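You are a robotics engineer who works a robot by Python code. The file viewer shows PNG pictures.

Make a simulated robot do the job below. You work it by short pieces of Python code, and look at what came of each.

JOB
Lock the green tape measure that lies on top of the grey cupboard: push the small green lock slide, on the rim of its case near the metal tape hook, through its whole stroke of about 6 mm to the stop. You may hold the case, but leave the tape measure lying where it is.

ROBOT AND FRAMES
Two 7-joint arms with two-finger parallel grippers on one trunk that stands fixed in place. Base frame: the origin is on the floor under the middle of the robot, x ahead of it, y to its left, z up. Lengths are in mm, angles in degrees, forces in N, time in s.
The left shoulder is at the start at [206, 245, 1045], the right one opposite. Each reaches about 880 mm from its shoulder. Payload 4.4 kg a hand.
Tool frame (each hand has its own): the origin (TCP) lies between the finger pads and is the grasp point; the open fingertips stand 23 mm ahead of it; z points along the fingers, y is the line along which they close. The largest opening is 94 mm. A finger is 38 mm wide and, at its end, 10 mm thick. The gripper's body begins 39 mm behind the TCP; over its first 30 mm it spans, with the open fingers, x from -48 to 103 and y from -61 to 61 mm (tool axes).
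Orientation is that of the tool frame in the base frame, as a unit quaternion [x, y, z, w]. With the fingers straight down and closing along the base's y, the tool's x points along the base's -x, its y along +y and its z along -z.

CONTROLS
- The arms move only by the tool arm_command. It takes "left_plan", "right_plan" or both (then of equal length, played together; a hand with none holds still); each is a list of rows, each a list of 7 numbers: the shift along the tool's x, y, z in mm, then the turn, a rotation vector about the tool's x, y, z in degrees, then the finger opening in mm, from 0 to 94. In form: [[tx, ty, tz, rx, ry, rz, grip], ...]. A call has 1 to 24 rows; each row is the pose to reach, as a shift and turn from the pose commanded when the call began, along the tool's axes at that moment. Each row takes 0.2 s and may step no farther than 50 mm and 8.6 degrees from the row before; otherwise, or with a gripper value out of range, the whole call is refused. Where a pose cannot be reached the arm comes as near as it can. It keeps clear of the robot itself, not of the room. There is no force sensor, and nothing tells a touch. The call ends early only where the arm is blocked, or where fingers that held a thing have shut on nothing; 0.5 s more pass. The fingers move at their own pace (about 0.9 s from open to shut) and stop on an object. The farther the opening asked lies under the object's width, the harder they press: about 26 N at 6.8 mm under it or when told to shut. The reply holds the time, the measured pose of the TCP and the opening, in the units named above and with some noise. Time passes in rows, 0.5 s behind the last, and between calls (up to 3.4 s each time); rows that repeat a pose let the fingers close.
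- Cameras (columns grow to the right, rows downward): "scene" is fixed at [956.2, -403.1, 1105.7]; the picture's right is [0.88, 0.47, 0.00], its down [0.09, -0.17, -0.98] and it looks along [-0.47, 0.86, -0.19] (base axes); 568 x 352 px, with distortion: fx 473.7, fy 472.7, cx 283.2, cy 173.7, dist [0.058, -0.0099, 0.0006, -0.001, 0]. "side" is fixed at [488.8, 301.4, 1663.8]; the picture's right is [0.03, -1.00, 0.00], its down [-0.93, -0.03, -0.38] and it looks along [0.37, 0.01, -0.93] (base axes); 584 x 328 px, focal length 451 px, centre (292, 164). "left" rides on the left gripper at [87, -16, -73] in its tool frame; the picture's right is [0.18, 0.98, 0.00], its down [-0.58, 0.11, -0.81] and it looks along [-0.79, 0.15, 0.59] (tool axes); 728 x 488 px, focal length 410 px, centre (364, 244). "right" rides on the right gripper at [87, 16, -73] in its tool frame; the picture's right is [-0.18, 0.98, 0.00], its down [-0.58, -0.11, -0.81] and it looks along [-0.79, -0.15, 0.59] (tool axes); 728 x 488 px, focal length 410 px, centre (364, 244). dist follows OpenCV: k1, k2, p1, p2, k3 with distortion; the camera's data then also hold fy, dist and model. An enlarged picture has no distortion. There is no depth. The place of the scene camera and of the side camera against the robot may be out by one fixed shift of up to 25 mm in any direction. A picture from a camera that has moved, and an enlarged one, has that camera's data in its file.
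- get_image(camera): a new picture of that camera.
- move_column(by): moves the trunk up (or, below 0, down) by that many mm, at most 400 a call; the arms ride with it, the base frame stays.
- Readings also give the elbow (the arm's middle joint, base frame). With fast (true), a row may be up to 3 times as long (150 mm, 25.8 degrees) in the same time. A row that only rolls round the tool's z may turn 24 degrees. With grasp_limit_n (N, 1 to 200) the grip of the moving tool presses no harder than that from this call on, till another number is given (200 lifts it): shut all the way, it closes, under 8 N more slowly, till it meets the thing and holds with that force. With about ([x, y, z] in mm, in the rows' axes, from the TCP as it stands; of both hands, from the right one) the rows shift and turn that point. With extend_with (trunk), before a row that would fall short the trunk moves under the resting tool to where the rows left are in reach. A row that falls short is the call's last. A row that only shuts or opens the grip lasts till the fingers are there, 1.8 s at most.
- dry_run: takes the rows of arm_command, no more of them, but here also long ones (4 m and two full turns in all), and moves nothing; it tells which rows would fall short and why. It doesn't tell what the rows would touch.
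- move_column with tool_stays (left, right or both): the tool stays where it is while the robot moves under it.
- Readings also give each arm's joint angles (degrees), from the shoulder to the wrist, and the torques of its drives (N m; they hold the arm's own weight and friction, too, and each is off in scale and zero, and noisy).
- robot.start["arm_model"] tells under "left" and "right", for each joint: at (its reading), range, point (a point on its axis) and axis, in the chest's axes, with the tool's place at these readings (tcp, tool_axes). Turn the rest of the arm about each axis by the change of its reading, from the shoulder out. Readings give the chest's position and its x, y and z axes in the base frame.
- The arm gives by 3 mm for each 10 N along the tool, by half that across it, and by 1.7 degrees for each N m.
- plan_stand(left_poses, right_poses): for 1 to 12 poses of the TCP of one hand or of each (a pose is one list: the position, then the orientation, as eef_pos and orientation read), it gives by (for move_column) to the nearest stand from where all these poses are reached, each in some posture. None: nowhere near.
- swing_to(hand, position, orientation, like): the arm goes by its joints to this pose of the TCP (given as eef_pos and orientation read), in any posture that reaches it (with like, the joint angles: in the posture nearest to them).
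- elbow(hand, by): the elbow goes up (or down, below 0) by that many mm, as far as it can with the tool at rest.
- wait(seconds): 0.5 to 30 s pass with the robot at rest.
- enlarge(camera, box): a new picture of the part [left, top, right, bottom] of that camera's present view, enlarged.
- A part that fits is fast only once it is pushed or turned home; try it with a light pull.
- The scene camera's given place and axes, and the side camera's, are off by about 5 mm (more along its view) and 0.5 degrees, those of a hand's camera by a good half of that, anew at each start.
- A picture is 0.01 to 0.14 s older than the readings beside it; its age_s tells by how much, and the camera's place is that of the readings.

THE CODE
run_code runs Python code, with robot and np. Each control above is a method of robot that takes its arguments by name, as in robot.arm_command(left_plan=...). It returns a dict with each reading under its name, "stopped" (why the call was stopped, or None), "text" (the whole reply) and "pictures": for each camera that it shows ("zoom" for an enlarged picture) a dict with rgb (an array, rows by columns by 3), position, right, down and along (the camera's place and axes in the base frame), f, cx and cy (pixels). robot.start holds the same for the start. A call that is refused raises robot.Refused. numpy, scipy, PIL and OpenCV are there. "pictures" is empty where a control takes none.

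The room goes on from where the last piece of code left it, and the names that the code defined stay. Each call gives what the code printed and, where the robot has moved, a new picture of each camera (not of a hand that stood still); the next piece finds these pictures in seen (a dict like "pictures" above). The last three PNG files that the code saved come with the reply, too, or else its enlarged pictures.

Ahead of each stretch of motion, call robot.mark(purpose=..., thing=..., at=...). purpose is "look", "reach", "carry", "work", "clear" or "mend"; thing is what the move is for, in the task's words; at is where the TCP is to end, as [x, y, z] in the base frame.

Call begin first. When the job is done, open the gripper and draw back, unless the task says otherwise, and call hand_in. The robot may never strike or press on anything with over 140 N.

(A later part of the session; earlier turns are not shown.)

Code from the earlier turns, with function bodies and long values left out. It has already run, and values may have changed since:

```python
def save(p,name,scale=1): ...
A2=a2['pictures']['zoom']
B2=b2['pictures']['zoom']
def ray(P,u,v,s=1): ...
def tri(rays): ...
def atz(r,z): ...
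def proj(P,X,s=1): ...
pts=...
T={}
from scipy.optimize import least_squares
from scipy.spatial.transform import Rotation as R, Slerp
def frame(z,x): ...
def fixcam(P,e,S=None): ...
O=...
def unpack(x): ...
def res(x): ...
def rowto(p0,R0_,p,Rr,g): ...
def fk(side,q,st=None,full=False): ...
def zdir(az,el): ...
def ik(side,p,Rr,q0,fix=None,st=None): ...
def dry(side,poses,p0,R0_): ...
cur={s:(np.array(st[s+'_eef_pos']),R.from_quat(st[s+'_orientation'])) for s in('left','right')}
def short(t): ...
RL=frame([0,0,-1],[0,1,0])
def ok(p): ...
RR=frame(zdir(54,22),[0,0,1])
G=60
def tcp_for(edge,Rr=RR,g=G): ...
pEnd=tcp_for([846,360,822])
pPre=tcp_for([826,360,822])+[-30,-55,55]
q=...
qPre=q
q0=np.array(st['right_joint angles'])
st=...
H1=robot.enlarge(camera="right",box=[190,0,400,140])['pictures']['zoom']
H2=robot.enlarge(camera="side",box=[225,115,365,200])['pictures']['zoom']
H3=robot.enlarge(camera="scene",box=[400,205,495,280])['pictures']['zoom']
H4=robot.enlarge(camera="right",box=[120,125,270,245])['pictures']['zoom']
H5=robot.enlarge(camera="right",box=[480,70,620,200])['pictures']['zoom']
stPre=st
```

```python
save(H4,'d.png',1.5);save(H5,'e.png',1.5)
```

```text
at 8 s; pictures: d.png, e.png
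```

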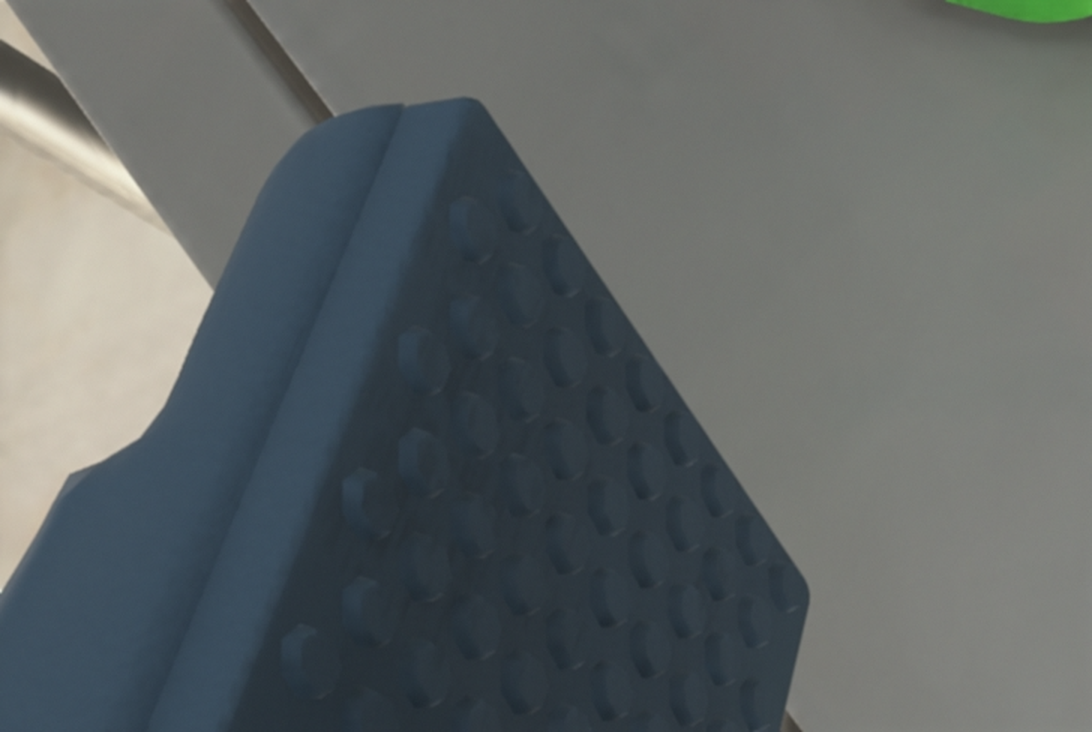

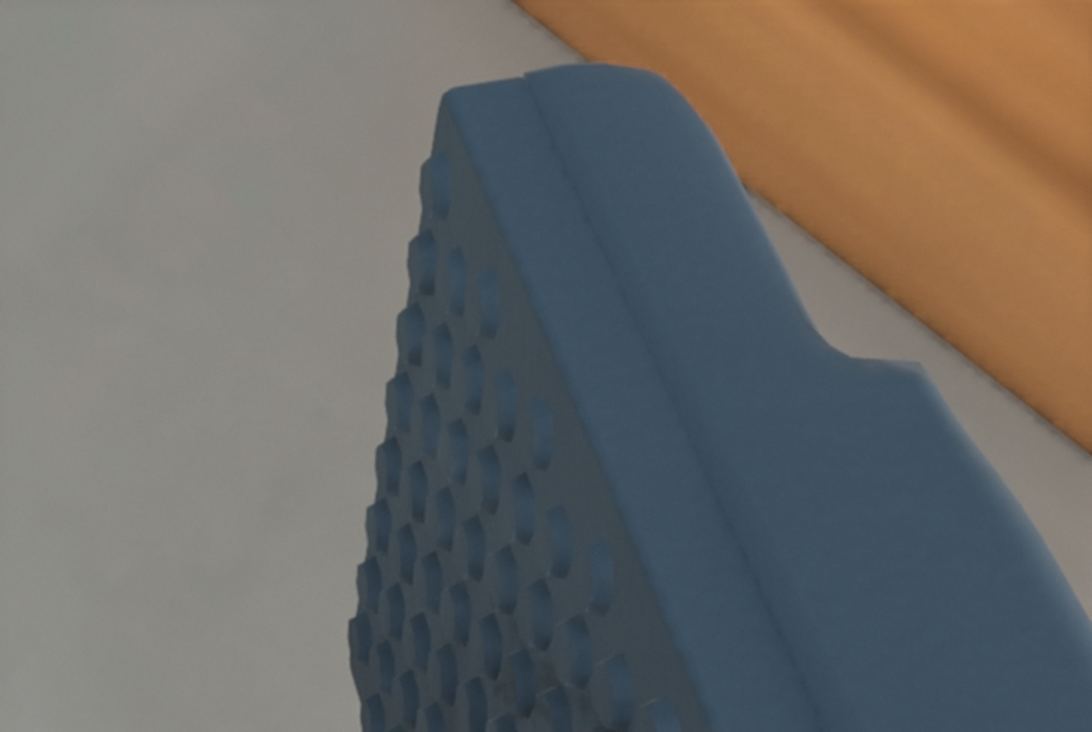

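```python
for P in (H1,H4,H5): print(P['position'],np.round(np.array(P['along'])*1000))
pR=np.array(stPre['right_eef_pos']);tw=lambda v:pR+RR.apply(v)
print(RR.inv().apply(H1['position']-pR),RR.inv().apply(H1['along'])*100)
K=[('right',H4,tw([18.5,-47,23]),(474,94),1.5),('right',H4,tw([-18.5,-47,23]),(812,590),1.5),('right',H5,tw([18.5,47,23]),(444,89),1.5),
('side',H2,tw([18.5,-47,23]),(655,501),2.5),('side',H2,tw([18.5,47,23]),(961,135),2.5),('side',H2,tw([-18.5,47,23]),(1008,249),2.5),
('scene',H3,tw([19,52,23]),(918,320),2.5),('scene',H3,tw([-19,52,23]),(806,631),2.5)]
O+=[('right',H1,'screw_hook',(1058,217),2),('right',H1,'screw3',(135,201),2),('right',H1,'rivet',(405,250),2),('right',H1,'rub',(779,601),2),
('right',H1,'rub2',(95,483),2),('side',A2,'rub2',(573,618),2.5),
('right',H1,'hk1',(1302,230),2),('side',A2,'hk1',(987,118),2.5),('scene',B2,'hk1',(1039,505),2.5),
('right',H1,'hk2',(1155,353),2),('side',A2,'hk2',(983,209),2.5),('scene',B2,'hk2',(893,484),2.5)]
names=sorted({o[2] for o in O})
X0={n:tri([ray(o[1],*o[3],o[4]) for o in O if o[2]==n])[0] for n in names}
def res2(x):
    S,E_,X=unpack(x)
    return np.concatenate([res(x)]+[(proj(fixcam(P,E_[c],S if c in('side','scene') else None),Xk,s)-uv)/(P['f']*s)*np.linalg.norm(Xk-P['position'])/0.5 for c,P,Xk,uv,s in K])
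x0=np.r_[np.zeros(27),np.concatenate([X0[n] for n in names])]
r=least_squares(res2,x0);S,EC,XX=unpack(r.x);print(r.cost,S,EC,XX,r.fun[-16:],sep='\n')
A2c=fixcam(A2,EC['side'],S);B2c=fixcam(B2,EC['scene'],S);H1c=fixcam(H1,EC['right'])
for k,(p,q) in pts.items():
    X,e=tri([ray(A2c,*p,2.5),ray(B2c,*q,2.5)]);T[k]=X;print(k,X,np.array(e))
dz=XX['rivet'][2]-835.2
for n,uv,z in [('flat L',(520,151),828.5),('flat R',(880,160),828.5),('rub top',(573,618),825.6),('rub bot',(590,686),802.5),('rub bot2',(775,690),802.5),('rub bot3',(905,625),802.5),('rub bot4',(957,487),802.5),('strap in0',(537,148),814),('strap in1',(600,75),810)]:
    print(n,atz(ray(A2c,*uv,2.5),z+dz))
print('block',atz(ray(fixcam(H2,EC['side'],S),742,33,2.5),797+dz))
```

```text
[802.1 232.  997.8] [  26.  290. -957.]
[802.1 232.  997.8] [  26.  290. -957.]
[802.1 232.  997.8] [  26.  290. -957.]
[ 87.5  17.2 -73. ] [-79.3 -15.   59. ]
41.03045421088353
[-5.3  4.  -8.8]
{'side': array([ 0.6, -2.6, 14.7, -0. ,  0.2,  0.2]), 'scene': array([-3.3, -2.5,  8.2,  0. , -0. , -0.2]), 'left': array([-2.5,  2.5, -0.9, -0.2, -0.2,  0.1]), 'right': array([-0.4, -1.2,  4.6, -0.2,  0.3, -0. ])}
{'c1': array([739.5,   1.8, 796.9]), 'c2': array([759. ,  17.7, 799.5]), 'dc': array([739.4, 594.5, 796.8]), 'h1': array([700.7, 550.2, 753.8]), 'h1b': array([700.9, 549.7, 586.9]), 'h2': array([701.1, 642.5, 753.1]), 'h2b': array([701.2, 642. , 586.7]), 'hk1': array([879.8, 359.4, 827. ]), 'hk2': array([866.4, 359.5, 827. ]), 'rivet': array([831.8, 397.8, 837.2]), 'rub': array([835.3, 363.2, 827.9]), 'rub2': array([805.2, 409.6, 827.8]), 'screw3': array([820.8, 421.7, 832.9]), 'screw_far': array([866.2, 428. , 832.9]), 'screw_hook': array([866.3, 368.3, 833.1])}
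[ 1.5 -0.9  1.4 -1.  -0.2 -0.7  0.2 -1.7 -1.  -0.2 -1.2  0.8 -2.   0.1
 -2.7 -0.6]
screw_hook [866.2 368.4 833. ] [0.3 0.3]
screw_far [866.3 428.  832.9] [0.1 0.1]
screw3 [820.5 421.9 833.1] [0.3 0.3]
rivet [831.3 398.1 837.4] [0.3 0.3]
hook_top_tip [879.9 359.7 827. ] [0.3 0.3]
hook_top_back [866.5 359.5 826.8] [0.3 0.3]
slide_top_front_outer [850.2 355.3 825.3] [0. 0.]
slide_top_back_outer [834.2 355.1 824.9] [0.3 0.3]
clip1 [853.2 389.4 836.7] [0.3 0.3]
clip2 [853.  406.7 836.1] [0.1 0.1]
clip3 [814.3 389.4 836.4] [0.3 0.3]
clip4 [814.4 406.3 835.9] [0.3 0.3]
flat L [871.7 421.5 830.5]
flat R [871.8 373.4 830.5]
rub top [806.2 410.  827.6]
rub bot [805.5 410.1 804.5]
rub bot2 [805.7 385.4 804.5]
rub bot3 [815.5 368.6 804.5]
rub bot4 [835.7 362.6 804.5]
strap in0 [879.  421.3 816. ]
strap in1 [892.1 414.1 812. ]
block [935.9 307.8 799. ]
at 8 s; pictures: none, as the robot has not moved
```

```python
from math import comb
def bez(P,s):
    n=len(P)-1;return sum(comb(n,i)*s**i*(1-s)**(n-i)*np.array(P[i],float) for i in range(n+1))
def ease(n,a=.25):
    t=(np.arange(n)+.5)/n;v=np.minimum(1,np.minimum(t,1-t)/a);return np.cumsum(v)/v.sum()
def path(side,ctrl,Rr,g0,g1,n,rot_end=1.0):
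    p0,R0_=cur[side];sl=Slerp([0,1],R.concatenate([R0_,Rr]))
    return [[float(v) for v in rowto(p0,R0_,bez([p0]+ctrl,s),sl(min(1,s/rot_end)),g1)] for s in ease(n)]
cur['left']=(np.array(st['left_eef_pos']),R.from_quat(st['left_orientation']))
pH=np.array([838.6,394,876])
rows=path('left',[[650,430,950],[838.6,394,945],pH],RL,94,82,16,0.9)
a=np.array(rows);print(np.linalg.norm(np.diff(a[:,:3],axis=0),axis=1).max(),np.linalg.norm(np.diff(a[:,3:6],axis=0),axis=1).max())
t=robot.dry_run(left_plan=rows)['text'];print(t)
if 'every row' in t:
    robot.mark(purpose="reach",thing="case of the green tape measure",at=[838.6,394,831])
    st=robot.arm_command(left_plan=rows);print(st['text']);cur['left']=(pH,RL)
```

```text
51.9242244275409 8.35054568580534
every row is in reach
Traceback (most recent call last):
  File "code22", line 17, in <module>
    st=robot.arm_command(left_plan=rows);print(st['text']);cur['left']=(pH,RL)
Refused: row 5 steps farther than a row can; nothing moved
at 8 s; pictures: scene, side
```

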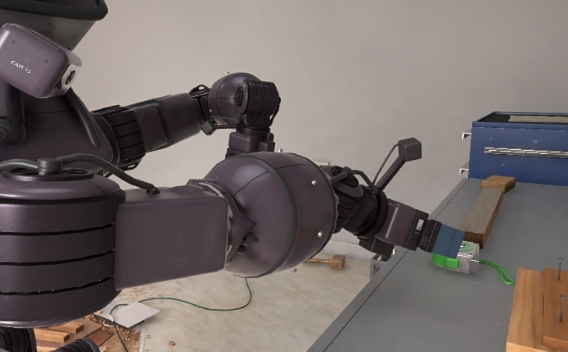

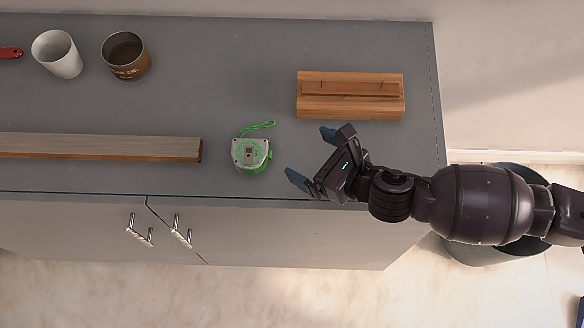

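```python
rows=path('left',[[650,440,950],[838.6,400,945],pH],RL,94,82,19,0.8)
a=np.array(rows);print(np.linalg.norm(np.diff(a[:,:3],axis=0),axis=1).max(),np.linalg.norm(np.diff(a[:,3:6],axis=0),axis=1).max())
t=robot.dry_run(left_plan=rows)['text'];print(t)
if 'every row' in t:
    st=robot.arm_command(left_plan=rows);print(st['text']);cur['left']=(pH,RL)
```

```text
43.30773568685135 7.90374527088218
every row is in reach
t: 12.3
left_eef_pos: [840.0, 395.4, 875.9]
left_orientation: [0.705, 0.709, -0.002, 0.001]
left_gripper_width: 81.8
left_joint angles: [-36.1, 135.9, 82.9, 70.7, 104.0, -84.6, -68.1]
left_joint torques: [19.31, -3.21, 10.07, -3.01, -0.15, -0.06, 0.05]
left_elbow: [506.1, 496.7, 1058.9]
right_eef_pos: [808.5, 270.7, 889.7]
right_orientation: [0.739, 0.377, 0.497, -0.254]
right_gripper_width: 93.8
right_joint angles: [137.5, 27.9, -84.2, 81.5, 32.4, -33.0, -115.3]
right_joint torques: [28.21, 3.2, 11.27, -0.51, -0.54, 0.54, 0.1]
right_elbow: [647.5, -186.0, 986.4]
left joints allow a turn about the tool's z of: [100.0, -240.0]
trunk travel left (down, up): [-5.0, 383.0]
chest position: [227.6, -1.1, 997.8]
chest axes: [[0.6497, 0.0, -0.7602], [0.0, 1.0, 0.0], [0.7602, 0.0, 0.6497]]
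at 12 s; pictures: scene, left, side
```

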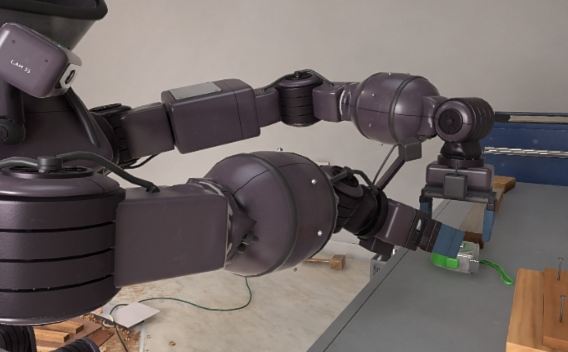

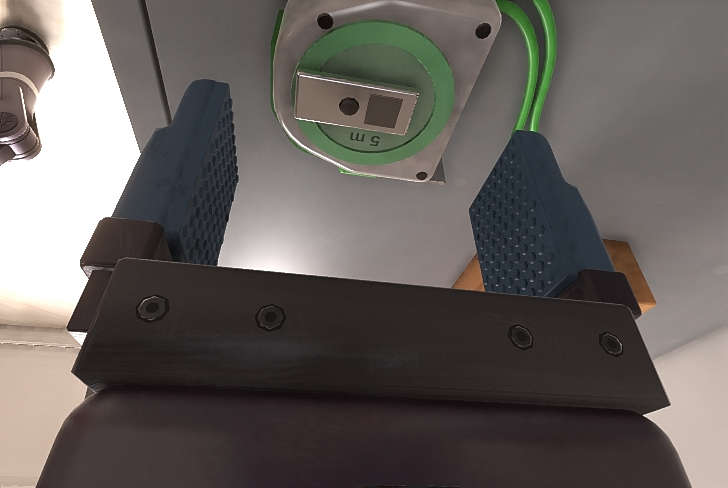

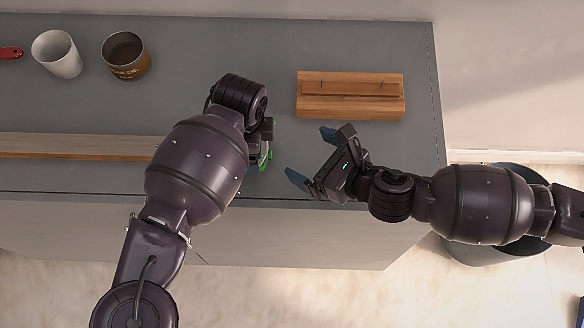

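```python
j=robot.enlarge(camera="left",box=[180,0,560,250]);J1=j['pictures']['zoom']
J2=robot.enlarge(camera="scene",box=[410,190,510,280])['pictures']['zoom']
J3=robot.get_image(camera="right")['pictures']['right']
stH=st
save(J1,'a.png',2);save(J2,'b.png',2.5);save(J3,'c.png',1.5)
J1c=fixcam(J1,EC['left'])
for n in ('screw3','screw_far','screw_hook','rivet','hk1'): print(n,proj(J1c,XX[n],2))
pL=np.array(st['left_eef_pos']);RLm=R.from_quat(st['left_orientation'])
for v in ([18.5,-41,23],[-18.5,-41,23],[18.5,41,23],[-18.5,41,23]): print(v,proj(J1c,pL+RLm.apply(v),2),proj(fixcam(J2,EC['scene'],S),pL+RLm.apply(v),2.5))
```

```text
screw3 [570.3 114.9]
screw_far [1182.3  145.8]
screw_hook [941.4 700.4]
rivet [662.6 442. ]
hk1 [1026.8  732.2]
[18.5, -41, 23] [222.8 318.6] [449.8 366.8]
[-18.5, -41, 23] [249.9 696.9] [406.3 424.4]
[18.5, 41, 23] [1330.2  494.6] [953.9 439. ]
[-18.5, 41, 23] [1136.6  807.8] [930.  502.6]
at 12 s; pictures: a.png, b.png, c.png
```

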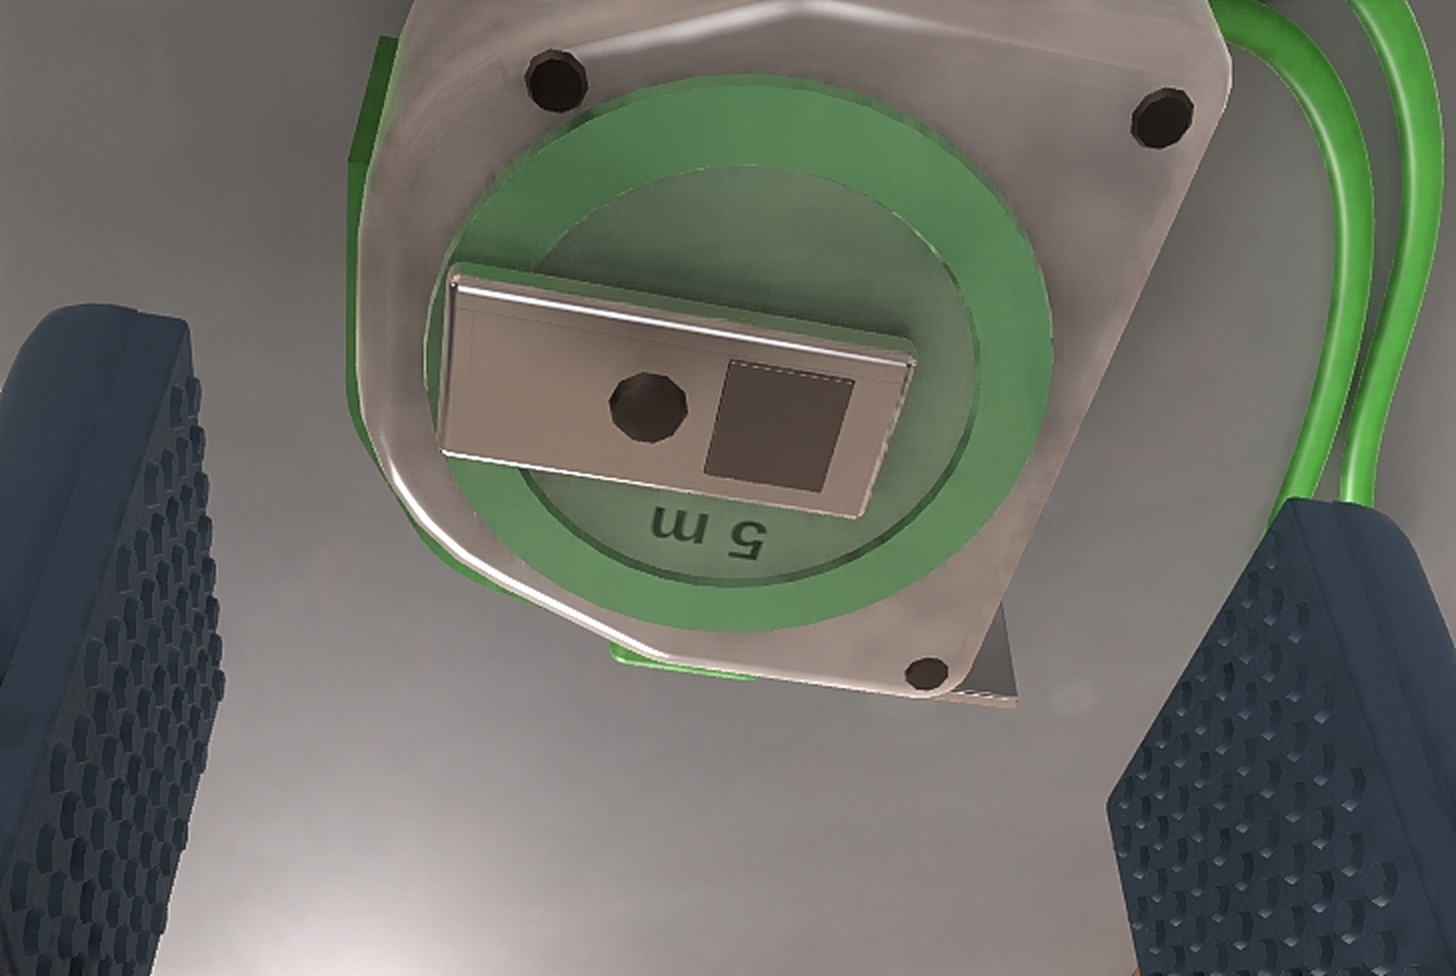

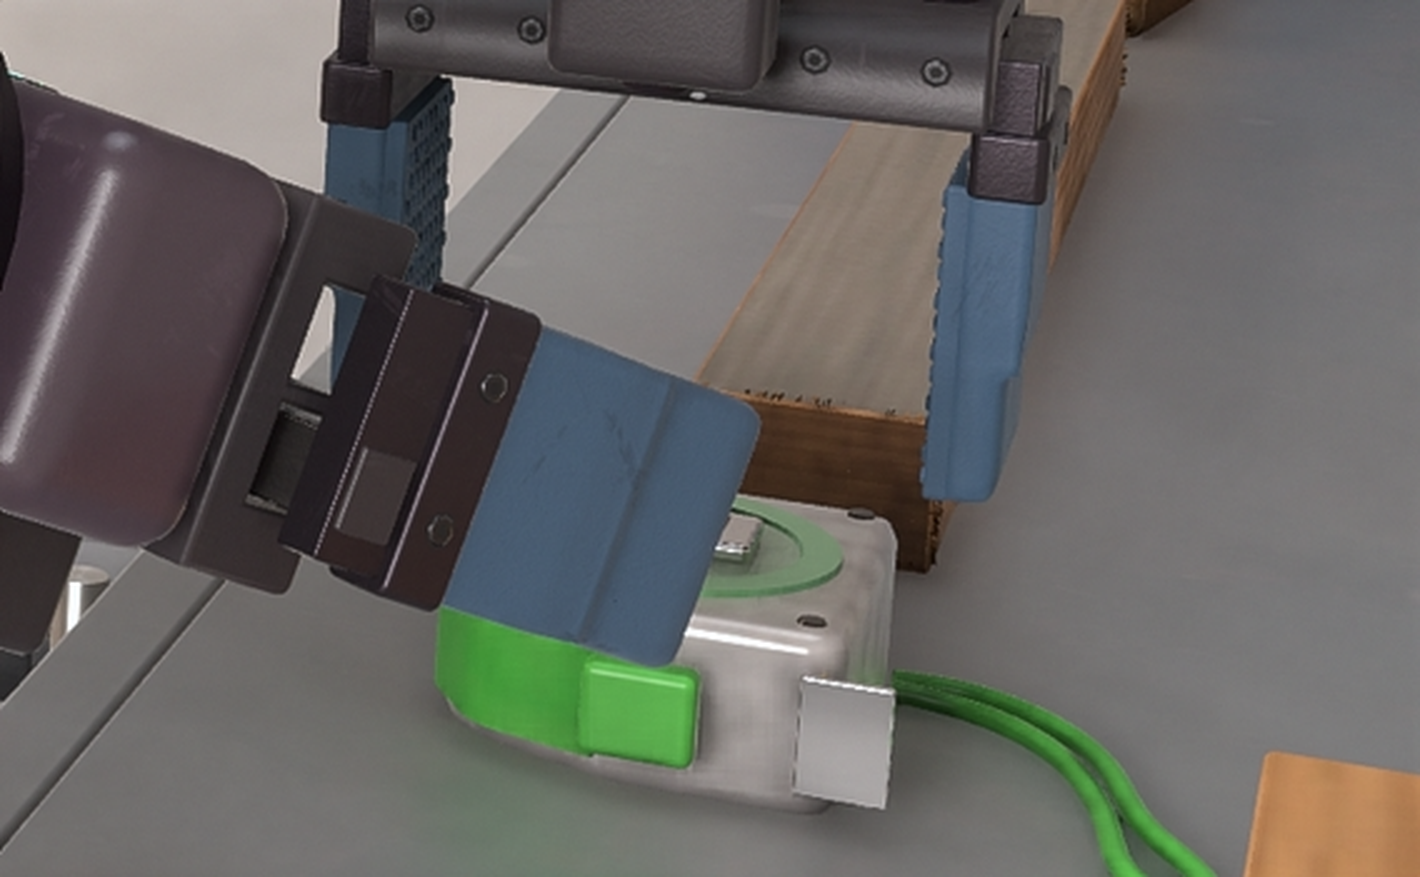

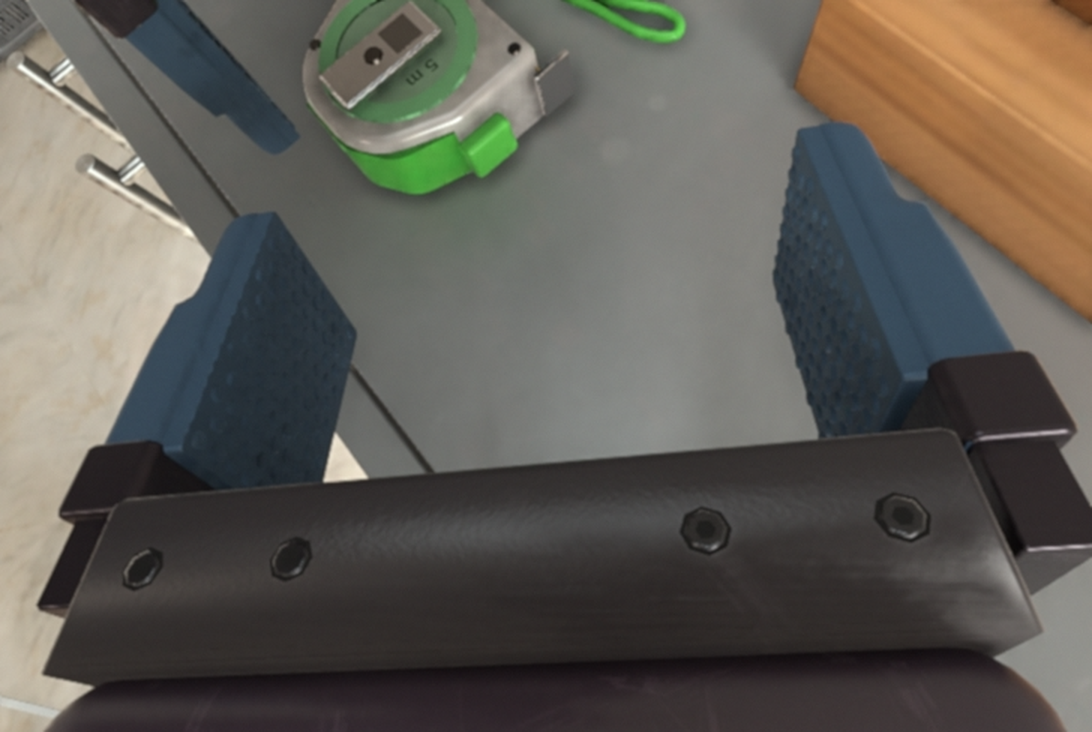

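```python
tl=lambda v:pL+RLm.apply(v)
K+=[('left',J1,tl([18.5,-41.3,23]),(189,318),2),('left',J1,tl([-18.5,-41.3,23]),(222,696),2),('left',J1,tl([18.5,41.3,23]),(1288,496),2),('left',J1,tl([-18.5,41.3,23]),(1105,806),2),('scene',J2,tl([-18.5,41.3,23]),(924,498),2.5)]
O+=[('left',J1,'screw3',(556,82),2),('left',J1,'screw_far',(1163,119),2),('left',J1,'screw_hook',(927,674),2),('left',J1,'rivet',(648,409),2),('left',J1,'rub2',(348,162),2),('left',J1,'hk1',(1017,705),2)]
r=least_squares(res2,r.x);S,EC,XX=unpack(r.x);print(r.cost,S,EC,XX,r.fun[-26:],sep='\n')
A2c=fixcam(A2,EC['side'],S);B2c=fixcam(B2,EC['scene'],S);H1c=fixcam(H1,EC['right']);J1c=fixcam(J1,EC['left'])
dz=XX['rivet'][2]-835.2
for n,uv,z in [('flat L',(520,151),828.5),('flat R',(880,160),828.5),('rub top',(573,618),825.6),('rub bot',(590,686),802.5),('rub bot2',(775,690),802.5),('rub bot3',(905,625),802.5),('rub bot4',(957,487),802.5),('strap in0',(537,148),814),('strap in1',(600,75),810)]:
    print(n,atz(ray(A2c,*uv,2.5),z+dz))
for uv in [(1200,170),(1000,605),(348,162),(347,400)]: print(atz(ray(J1c,*uv,2),826.5+dz))
for k in ('slide_top_front_outer','slide_top_back_outer'): print(k,tri([ray(A2c,*pts[k][0],2.5),ray(B2c,*pts[k][1],2.5)]))
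```

```text
62.909500750333194
[-7.   0.9 -7.5]
{'side': array([ 1. , -2.6, 12.6,  0. , -0.1,  0.4]), 'scene': array([-3. , -2.1,  9.2, -0. ,  0.2, -0.2]), 'left': array([-0.2,  3.8, -2.8, -0. , -0.1,  0.1]), 'right': array([-0.7, -1.1,  5. , -0. ,  0.4,  0. ])}
{'c1': array([738.7,   2.3, 795.8]), 'c2': array([758.1,  18.2, 798.6]), 'dc': array([740.3, 598.4, 795.4]), 'h1': array([701.3, 553.9, 752. ]), 'h1b': array([701.5, 553.8, 583.4]), 'h2': array([701.9, 647.3, 750.6]), 'h2b': array([702. , 647.2, 582.9]), 'hk1': array([881.2, 361.3, 825.1]), 'hk2': array([867.2, 360.7, 825.9]), 'rivet': array([832.5, 399.8, 835.6]), 'rub': array([835.9, 364.6, 826.5]), 'rub2': array([805.7, 411.7, 826.2]), 'screw3': array([821.6, 423.7, 831.5]), 'screw_far': array([867.3, 429.8, 831.7]), 'screw_hook': array([867.3, 370. , 831.5])}
[ 1.4 -0.5  1.3 -0.2  0.4 -0.5  1.7 -1.9 -0.2 -0.1  0.   0.7 -3.1 -1.
 -3.6 -2.   0.6 -0.4  0.6 -1.1  0.7 -0.9  0.7 -1.   0.5  0. ]
flat L [873.  423.4 828.9]
flat R [873.  374.9 828.9]
rub top [807.  411.9 826. ]
rub bot [806.3 412.  802.9]
rub bot2 [806.4 387.1 802.9]
rub bot3 [816.2 370.2 802.9]
rub bot4 [836.5 364.2 802.9]
strap in0 [880.3 423.2 814.4]
strap in1 [893.6 415.9 810.4]
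[873.8 424.4 826.9]
[873.4 377.  826.9]
[805.8 412.1 826.9]
[805.8 389.4 826.9]
slide_top_front_outer (array([850.9, 356.6, 824.2]), [np.float64(0.014996845981676173), np.float64(0.014996845981521406)])
slide_top_back_outer (array([834.9, 356.5, 823.7]), [np.float64(0.2890489423812277), np.float64(0.2890489423811466)])
at 12 s; pictures: none, as the robot has not moved
```

```python
cur['left']=(np.array([840.0,395.4,875.9]),RL)
pG=np.array([839.6,394.6,829.])
rows=path('left',[pG],RL,82,82,5)
rows+=[rows[-1][:6]+[55.]]
st=robot.arm_command(left_plan=rows);print(st['text']);cur['left']=(pG,RL)
M1=robot.enlarge(camera="right",box=[190,0,400,140])['pictures']['zoom'];save(M1,'a.png',2)
```

```text
t: 14.3
left_eef_pos: [839.7, 395.7, 829.1]
left_orientation: [0.705, 0.709, -0.001, 0.001]
left_gripper_width: 66.7
left_joint angles: [-39.7, 136.8, 80.8, 70.9, 104.2, -79.0, -68.1]
left_joint torques: [20.44, -4.68, 10.3, -2.72, -0.1, -0.07, 0.05]
left_elbow: [513.7, 492.0, 1050.6]
right_eef_pos: [808.5, 270.7, 889.3]
right_orientation: [0.739, 0.377, 0.497, -0.254]
right_gripper_width: 93.8
right_joint angles: [137.5, 27.9, -84.2, 81.5, 32.4, -33.0, -115.3]
right_joint torques: [29.93, 3.54, 11.2, 0.29, -0.48, 0.37, 0.01]
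right_elbow: [647.5, -186.0, 986.4]
left joints allow a turn about the tool's z of: [100.0, -240.0]
trunk travel left (down, up): [-5.0, 383.0]
chest position: [227.7, -1.1, 997.7]
chest axes: [[0.6495, 0.0, -0.7603], [0.0, 1.0, 0.0], [0.7603, 0.0, 0.6495]]
at 14 s; pictures: scene, left, side, a.png
```

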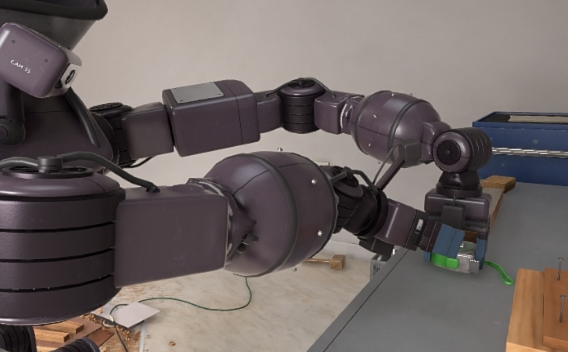

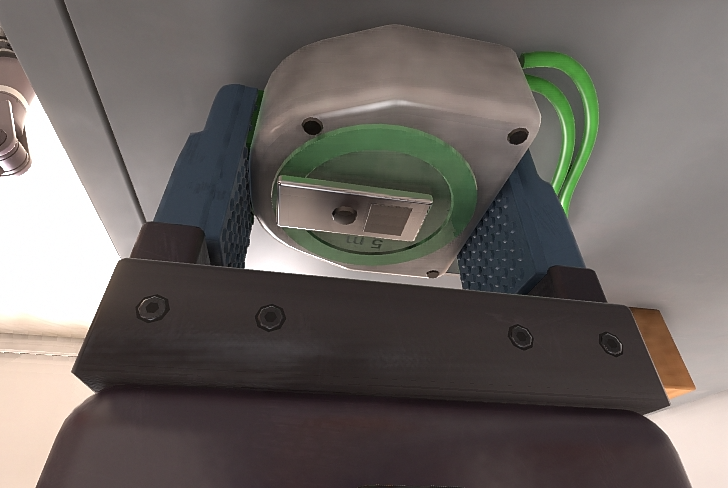

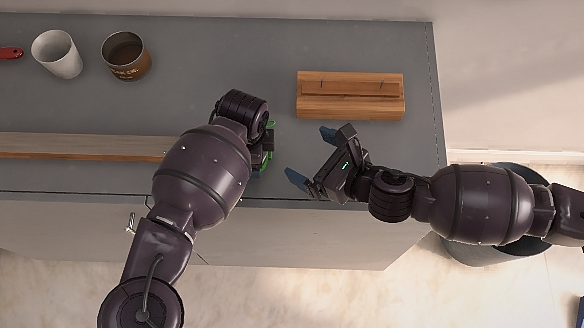

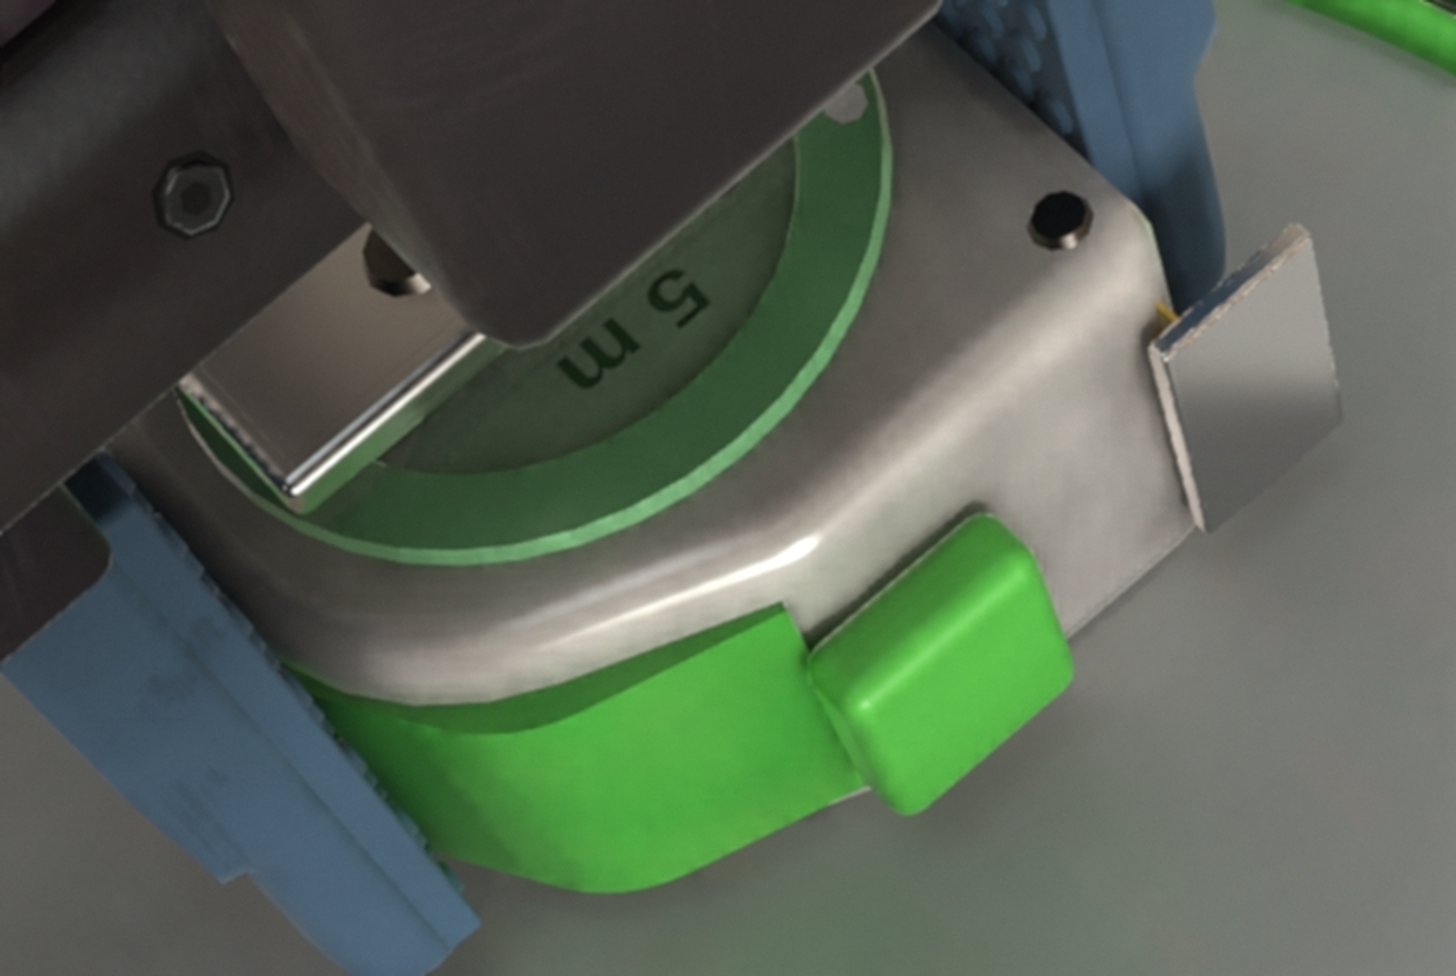

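```python
cur['right']=(np.array([808.6,270.7,889.4]),RR)
p1=tcp_for([828.5,356.8,822.5])
rows=path('right',[p1+[-14,-14,6],p1],RR,94,G,8)
t=robot.dry_run(right_plan=rows+[rowto(*cur['right'],tcp_for([847,358.5,822.5]),RR,G)])['text'];print(t,p1)
if 'every row' in t:
    robot.mark(purpose="reach",thing="green lock slide",at=[float(v) for v in p1])
    st=robot.arm_command(right_plan=rows);print(st['text']);cur['right']=(p1,RR)
    N1=robot.enlarge(camera="right",box=[200,60,440,240])['pictures']['zoom'];save(N1,'a.png',2)
    N2=robot.enlarge(camera="side",box=[240,128,300,183])['pictures']['zoom'];save(N2,'b.png',2.5)
    N3=robot.enlarge(camera="scene",box=[390,215,510,310])['pictures']['zoom'];save(N3,'c.png',2.5)
```

```text
every row is in reach [841.1 323.1 834.8]
t: 16.2
left_eef_pos: [839.8, 395.8, 829.1]
left_orientation: [0.705, 0.709, -0.001, 0.001]
left_gripper_width: 66.7
left_joint angles: [-39.7, 136.8, 80.8, 70.9, 104.2, -79.0, -68.1]
left_joint torques: [20.59, -4.65, 10.39, -2.77, -0.11, 0.06, 0.07]
left_elbow: [513.7, 492.0, 1050.6]
right_eef_pos: [840.5, 323.6, 833.7]
right_orientation: [0.739, 0.377, 0.497, -0.254]
right_gripper_width: 60.1
right_joint angles: [135.6, 16.1, -87.3, 61.1, 33.5, -23.4, -118.3]
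right_joint torques: [31.09, 3.57, 9.85, 0.05, -0.4, 0.57, -0.06]
right_elbow: [633.7, -118.4, 953.3]
right joints allow a turn about the tool's z of: [130.0, -150.0]
trunk travel left (down, up): [-5.0, 383.0]
chest position: [227.8, -1.0, 997.7]
chest axes: [[0.6496, -0.0001, -0.7603], [0.0, 1.0, -0.0001], [0.7603, 0.0, 0.6496]]
at 16 s; pictures: scene, right, side, a.png, b.png, c.png
```

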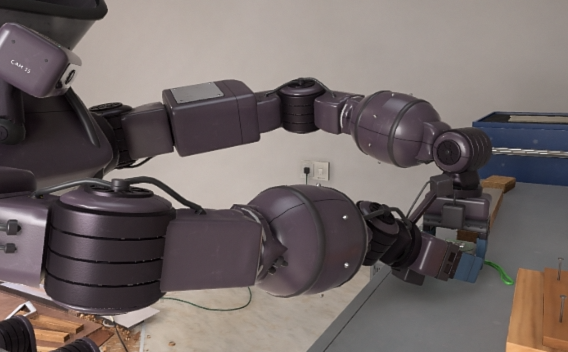

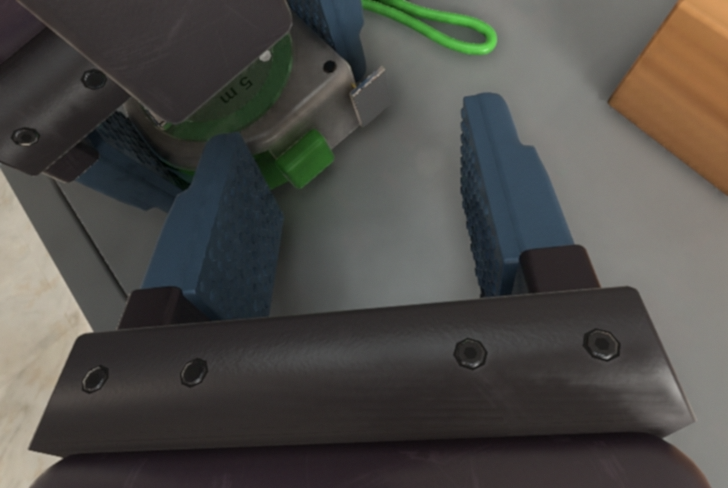

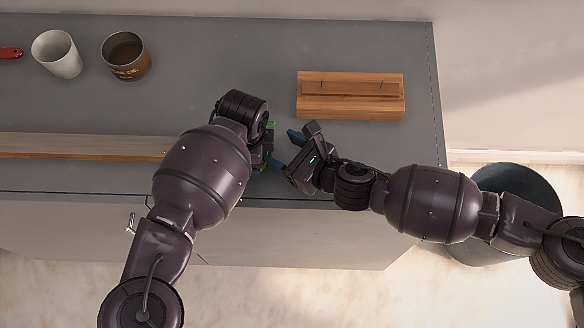

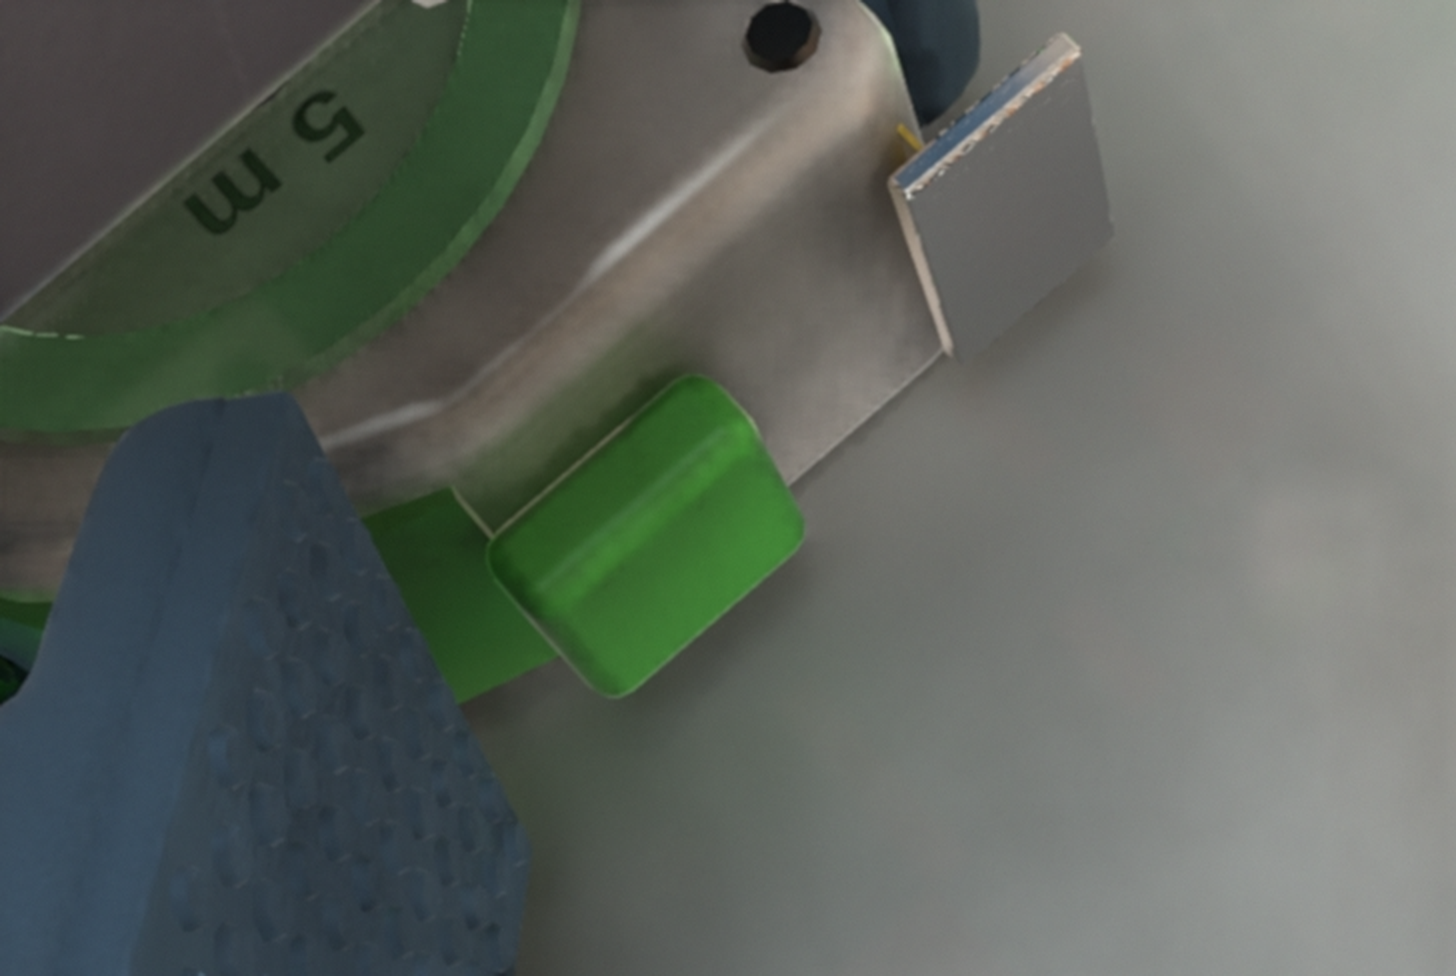

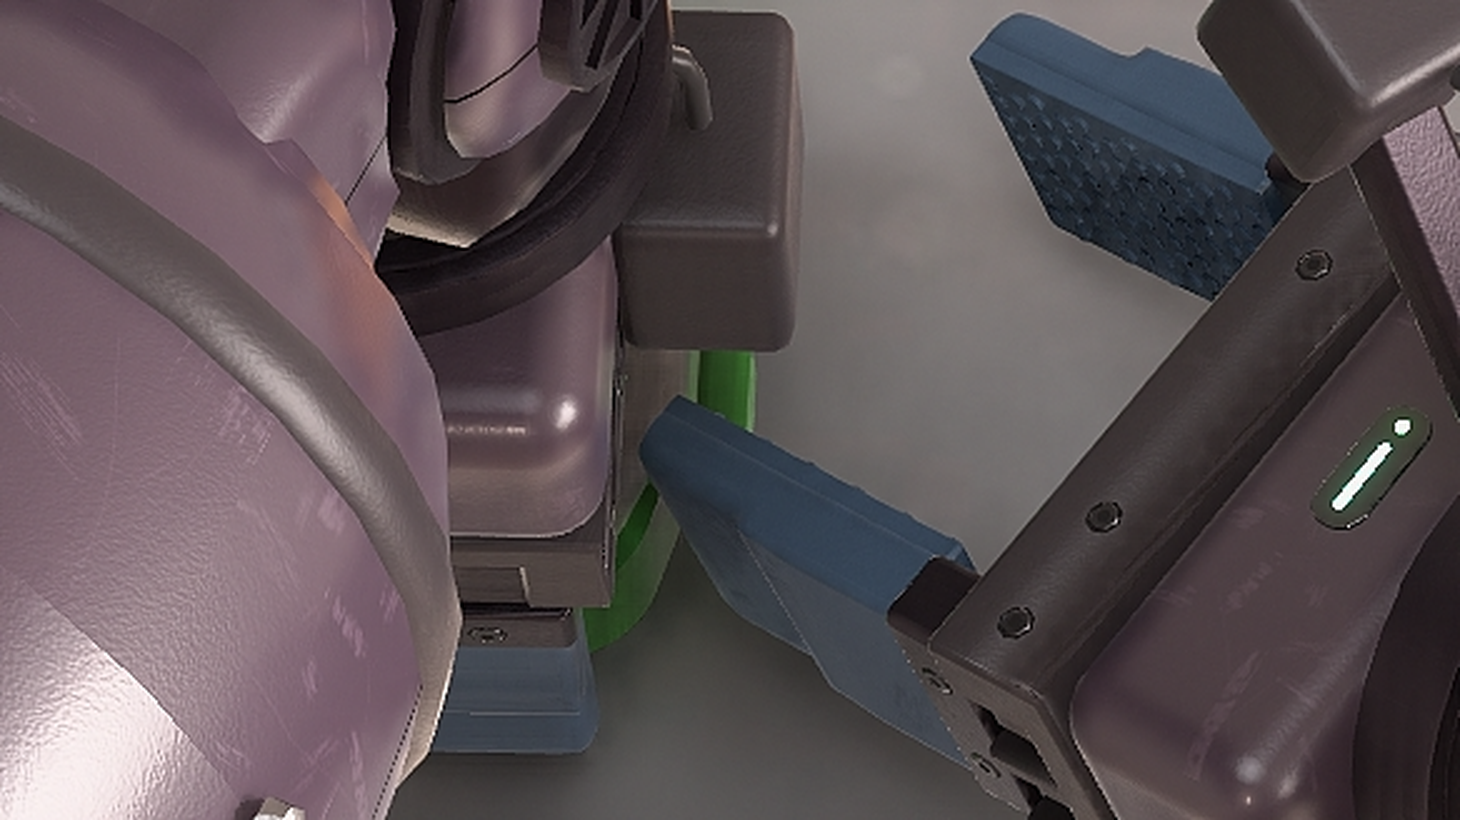

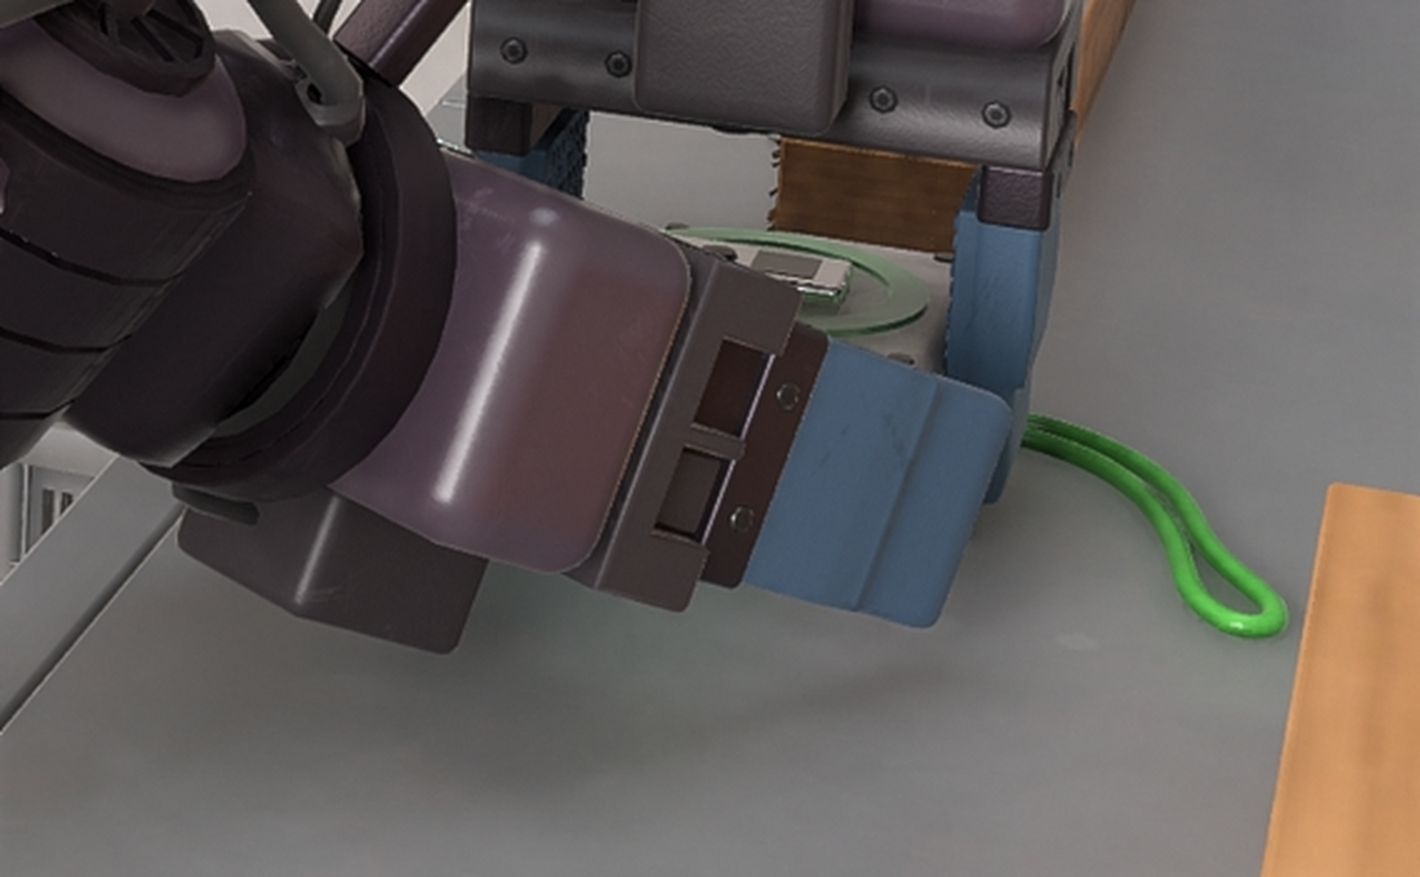

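```python
N1c=fixcam(N1,EC['right']);N2c=fixcam(N2,EC['side'],S)
ref={'screw_hook':(781,34),'rub':(452,488),'hk1':(1072,41),'hk2':(899,189)}
for n,uv in ref.items(): print(n,atz(ray(N1c,*uv,2),XX[n][2])-XX[n])
pR1=np.array(st['right_eef_pos'])
c=pR1+RR.apply([18.5,-30.3,23]);print('corner nominal',c,'side',atz(ray(N2c,680,395,2.5),c[2]),'hand',atz(ray(N1c,293,392,2),c[2]),tri([ray(N2c,680,395,2.5),ray(N1c,293,392,2)]))
print('outer side',atz(ray(N2c,639,450,2.5),c[2]-2))
print('slide inner/outer by side',atz(ray(N2c,698,375,2.5),823.5),atz(ray(N2c,757,385,2.5),822.5))
for uv in [(484,545),(700,365),(545,590),(735,425)]: print(atz(ray(N1c,*uv,2),824))
print('edge at 823',pR1+RR.apply([-2.3,-30,23]))
```

```text
screw_hook [-1.9  2.4  0. ]
rub [-2.   2.4  0. ]
hk1 [-2.   2.4  0. ]
hk2 [-1.9  2.5  0. ]
corner nominal [832.6 364.3 842.2] side [833.2 364.  842.2] hand [830.9 366.7 842.2] (array([831.1, 363.5, 846.5]), [np.float64(0.24204873162780127), np.float64(0.2420487316280221)])
outer side [826.1 369.1 840.2]
slide inner/outer by side [844.2 363.2 823.5] [843.4 355.3 822.5]
[833.2 364.4 824. ]
[849.9 364.1 824. ]
[834.1 359.4 824. ]
[849.  359.5 824. ]
edge at 823 [828.3 357.8 823. ]
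at 16 s; pictures: none, as the robot has not moved
```

```python
p2=p1+[14.5,0,0]
rows=path('right',[p2],RR,G,G,7)
robot.mark(purpose="work",thing="green lock slide",at=[float(v) for v in p2])
st=robot.arm_command(right_plan=rows);print(st['text']);cur['right']=(p2,RR)
Q1=robot.enlarge(camera="right",box=[200,60,440,240])['pictures']['zoom'];save(Q1,'a.png',2)
Q2=robot.get_image(camera="left")['pictures']['left'];save(Q2,'b.png')
```

```text
t: 18.1
left_eef_pos: [840.1, 394.4, 829.1]
left_orientation: [0.703, 0.711, -0.002, 0.001]
left_gripper_width: 66.7
left_joint angles: [-39.7, 136.9, 80.8, 70.6, 104.3, -79.0, -68.0]
left_joint torques: [20.06, -4.0, 10.11, -1.96, 0.33, -0.77, -0.1]
left_elbow: [513.7, 492.0, 1050.6]
right_eef_pos: [854.3, 324.3, 836.0]
right_orientation: [0.738, 0.379, 0.496, -0.257]
right_gripper_width: 60.7
right_joint angles: [136.9, 15.3, -89.6, 57.4, 37.8, -20.0, -120.4]
right_joint torques: [30.87, 6.04, 8.89, -2.64, -0.26, 0.13, -0.05]
right_elbow: [630.9, -112.3, 963.3]
right joints allow a turn about the tool's z of: [130.0, -150.0]
trunk travel left (down, up): [-5.0, 383.0]
chest position: [227.7, -1.1, 997.7]
chest axes: [[0.6496, 0.0, -0.7603], [0.0, 1.0, 0.0], [0.7603, 0.0, 0.6496]]
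at 18 s; pictures: scene, right, side, a.png, b.png
```

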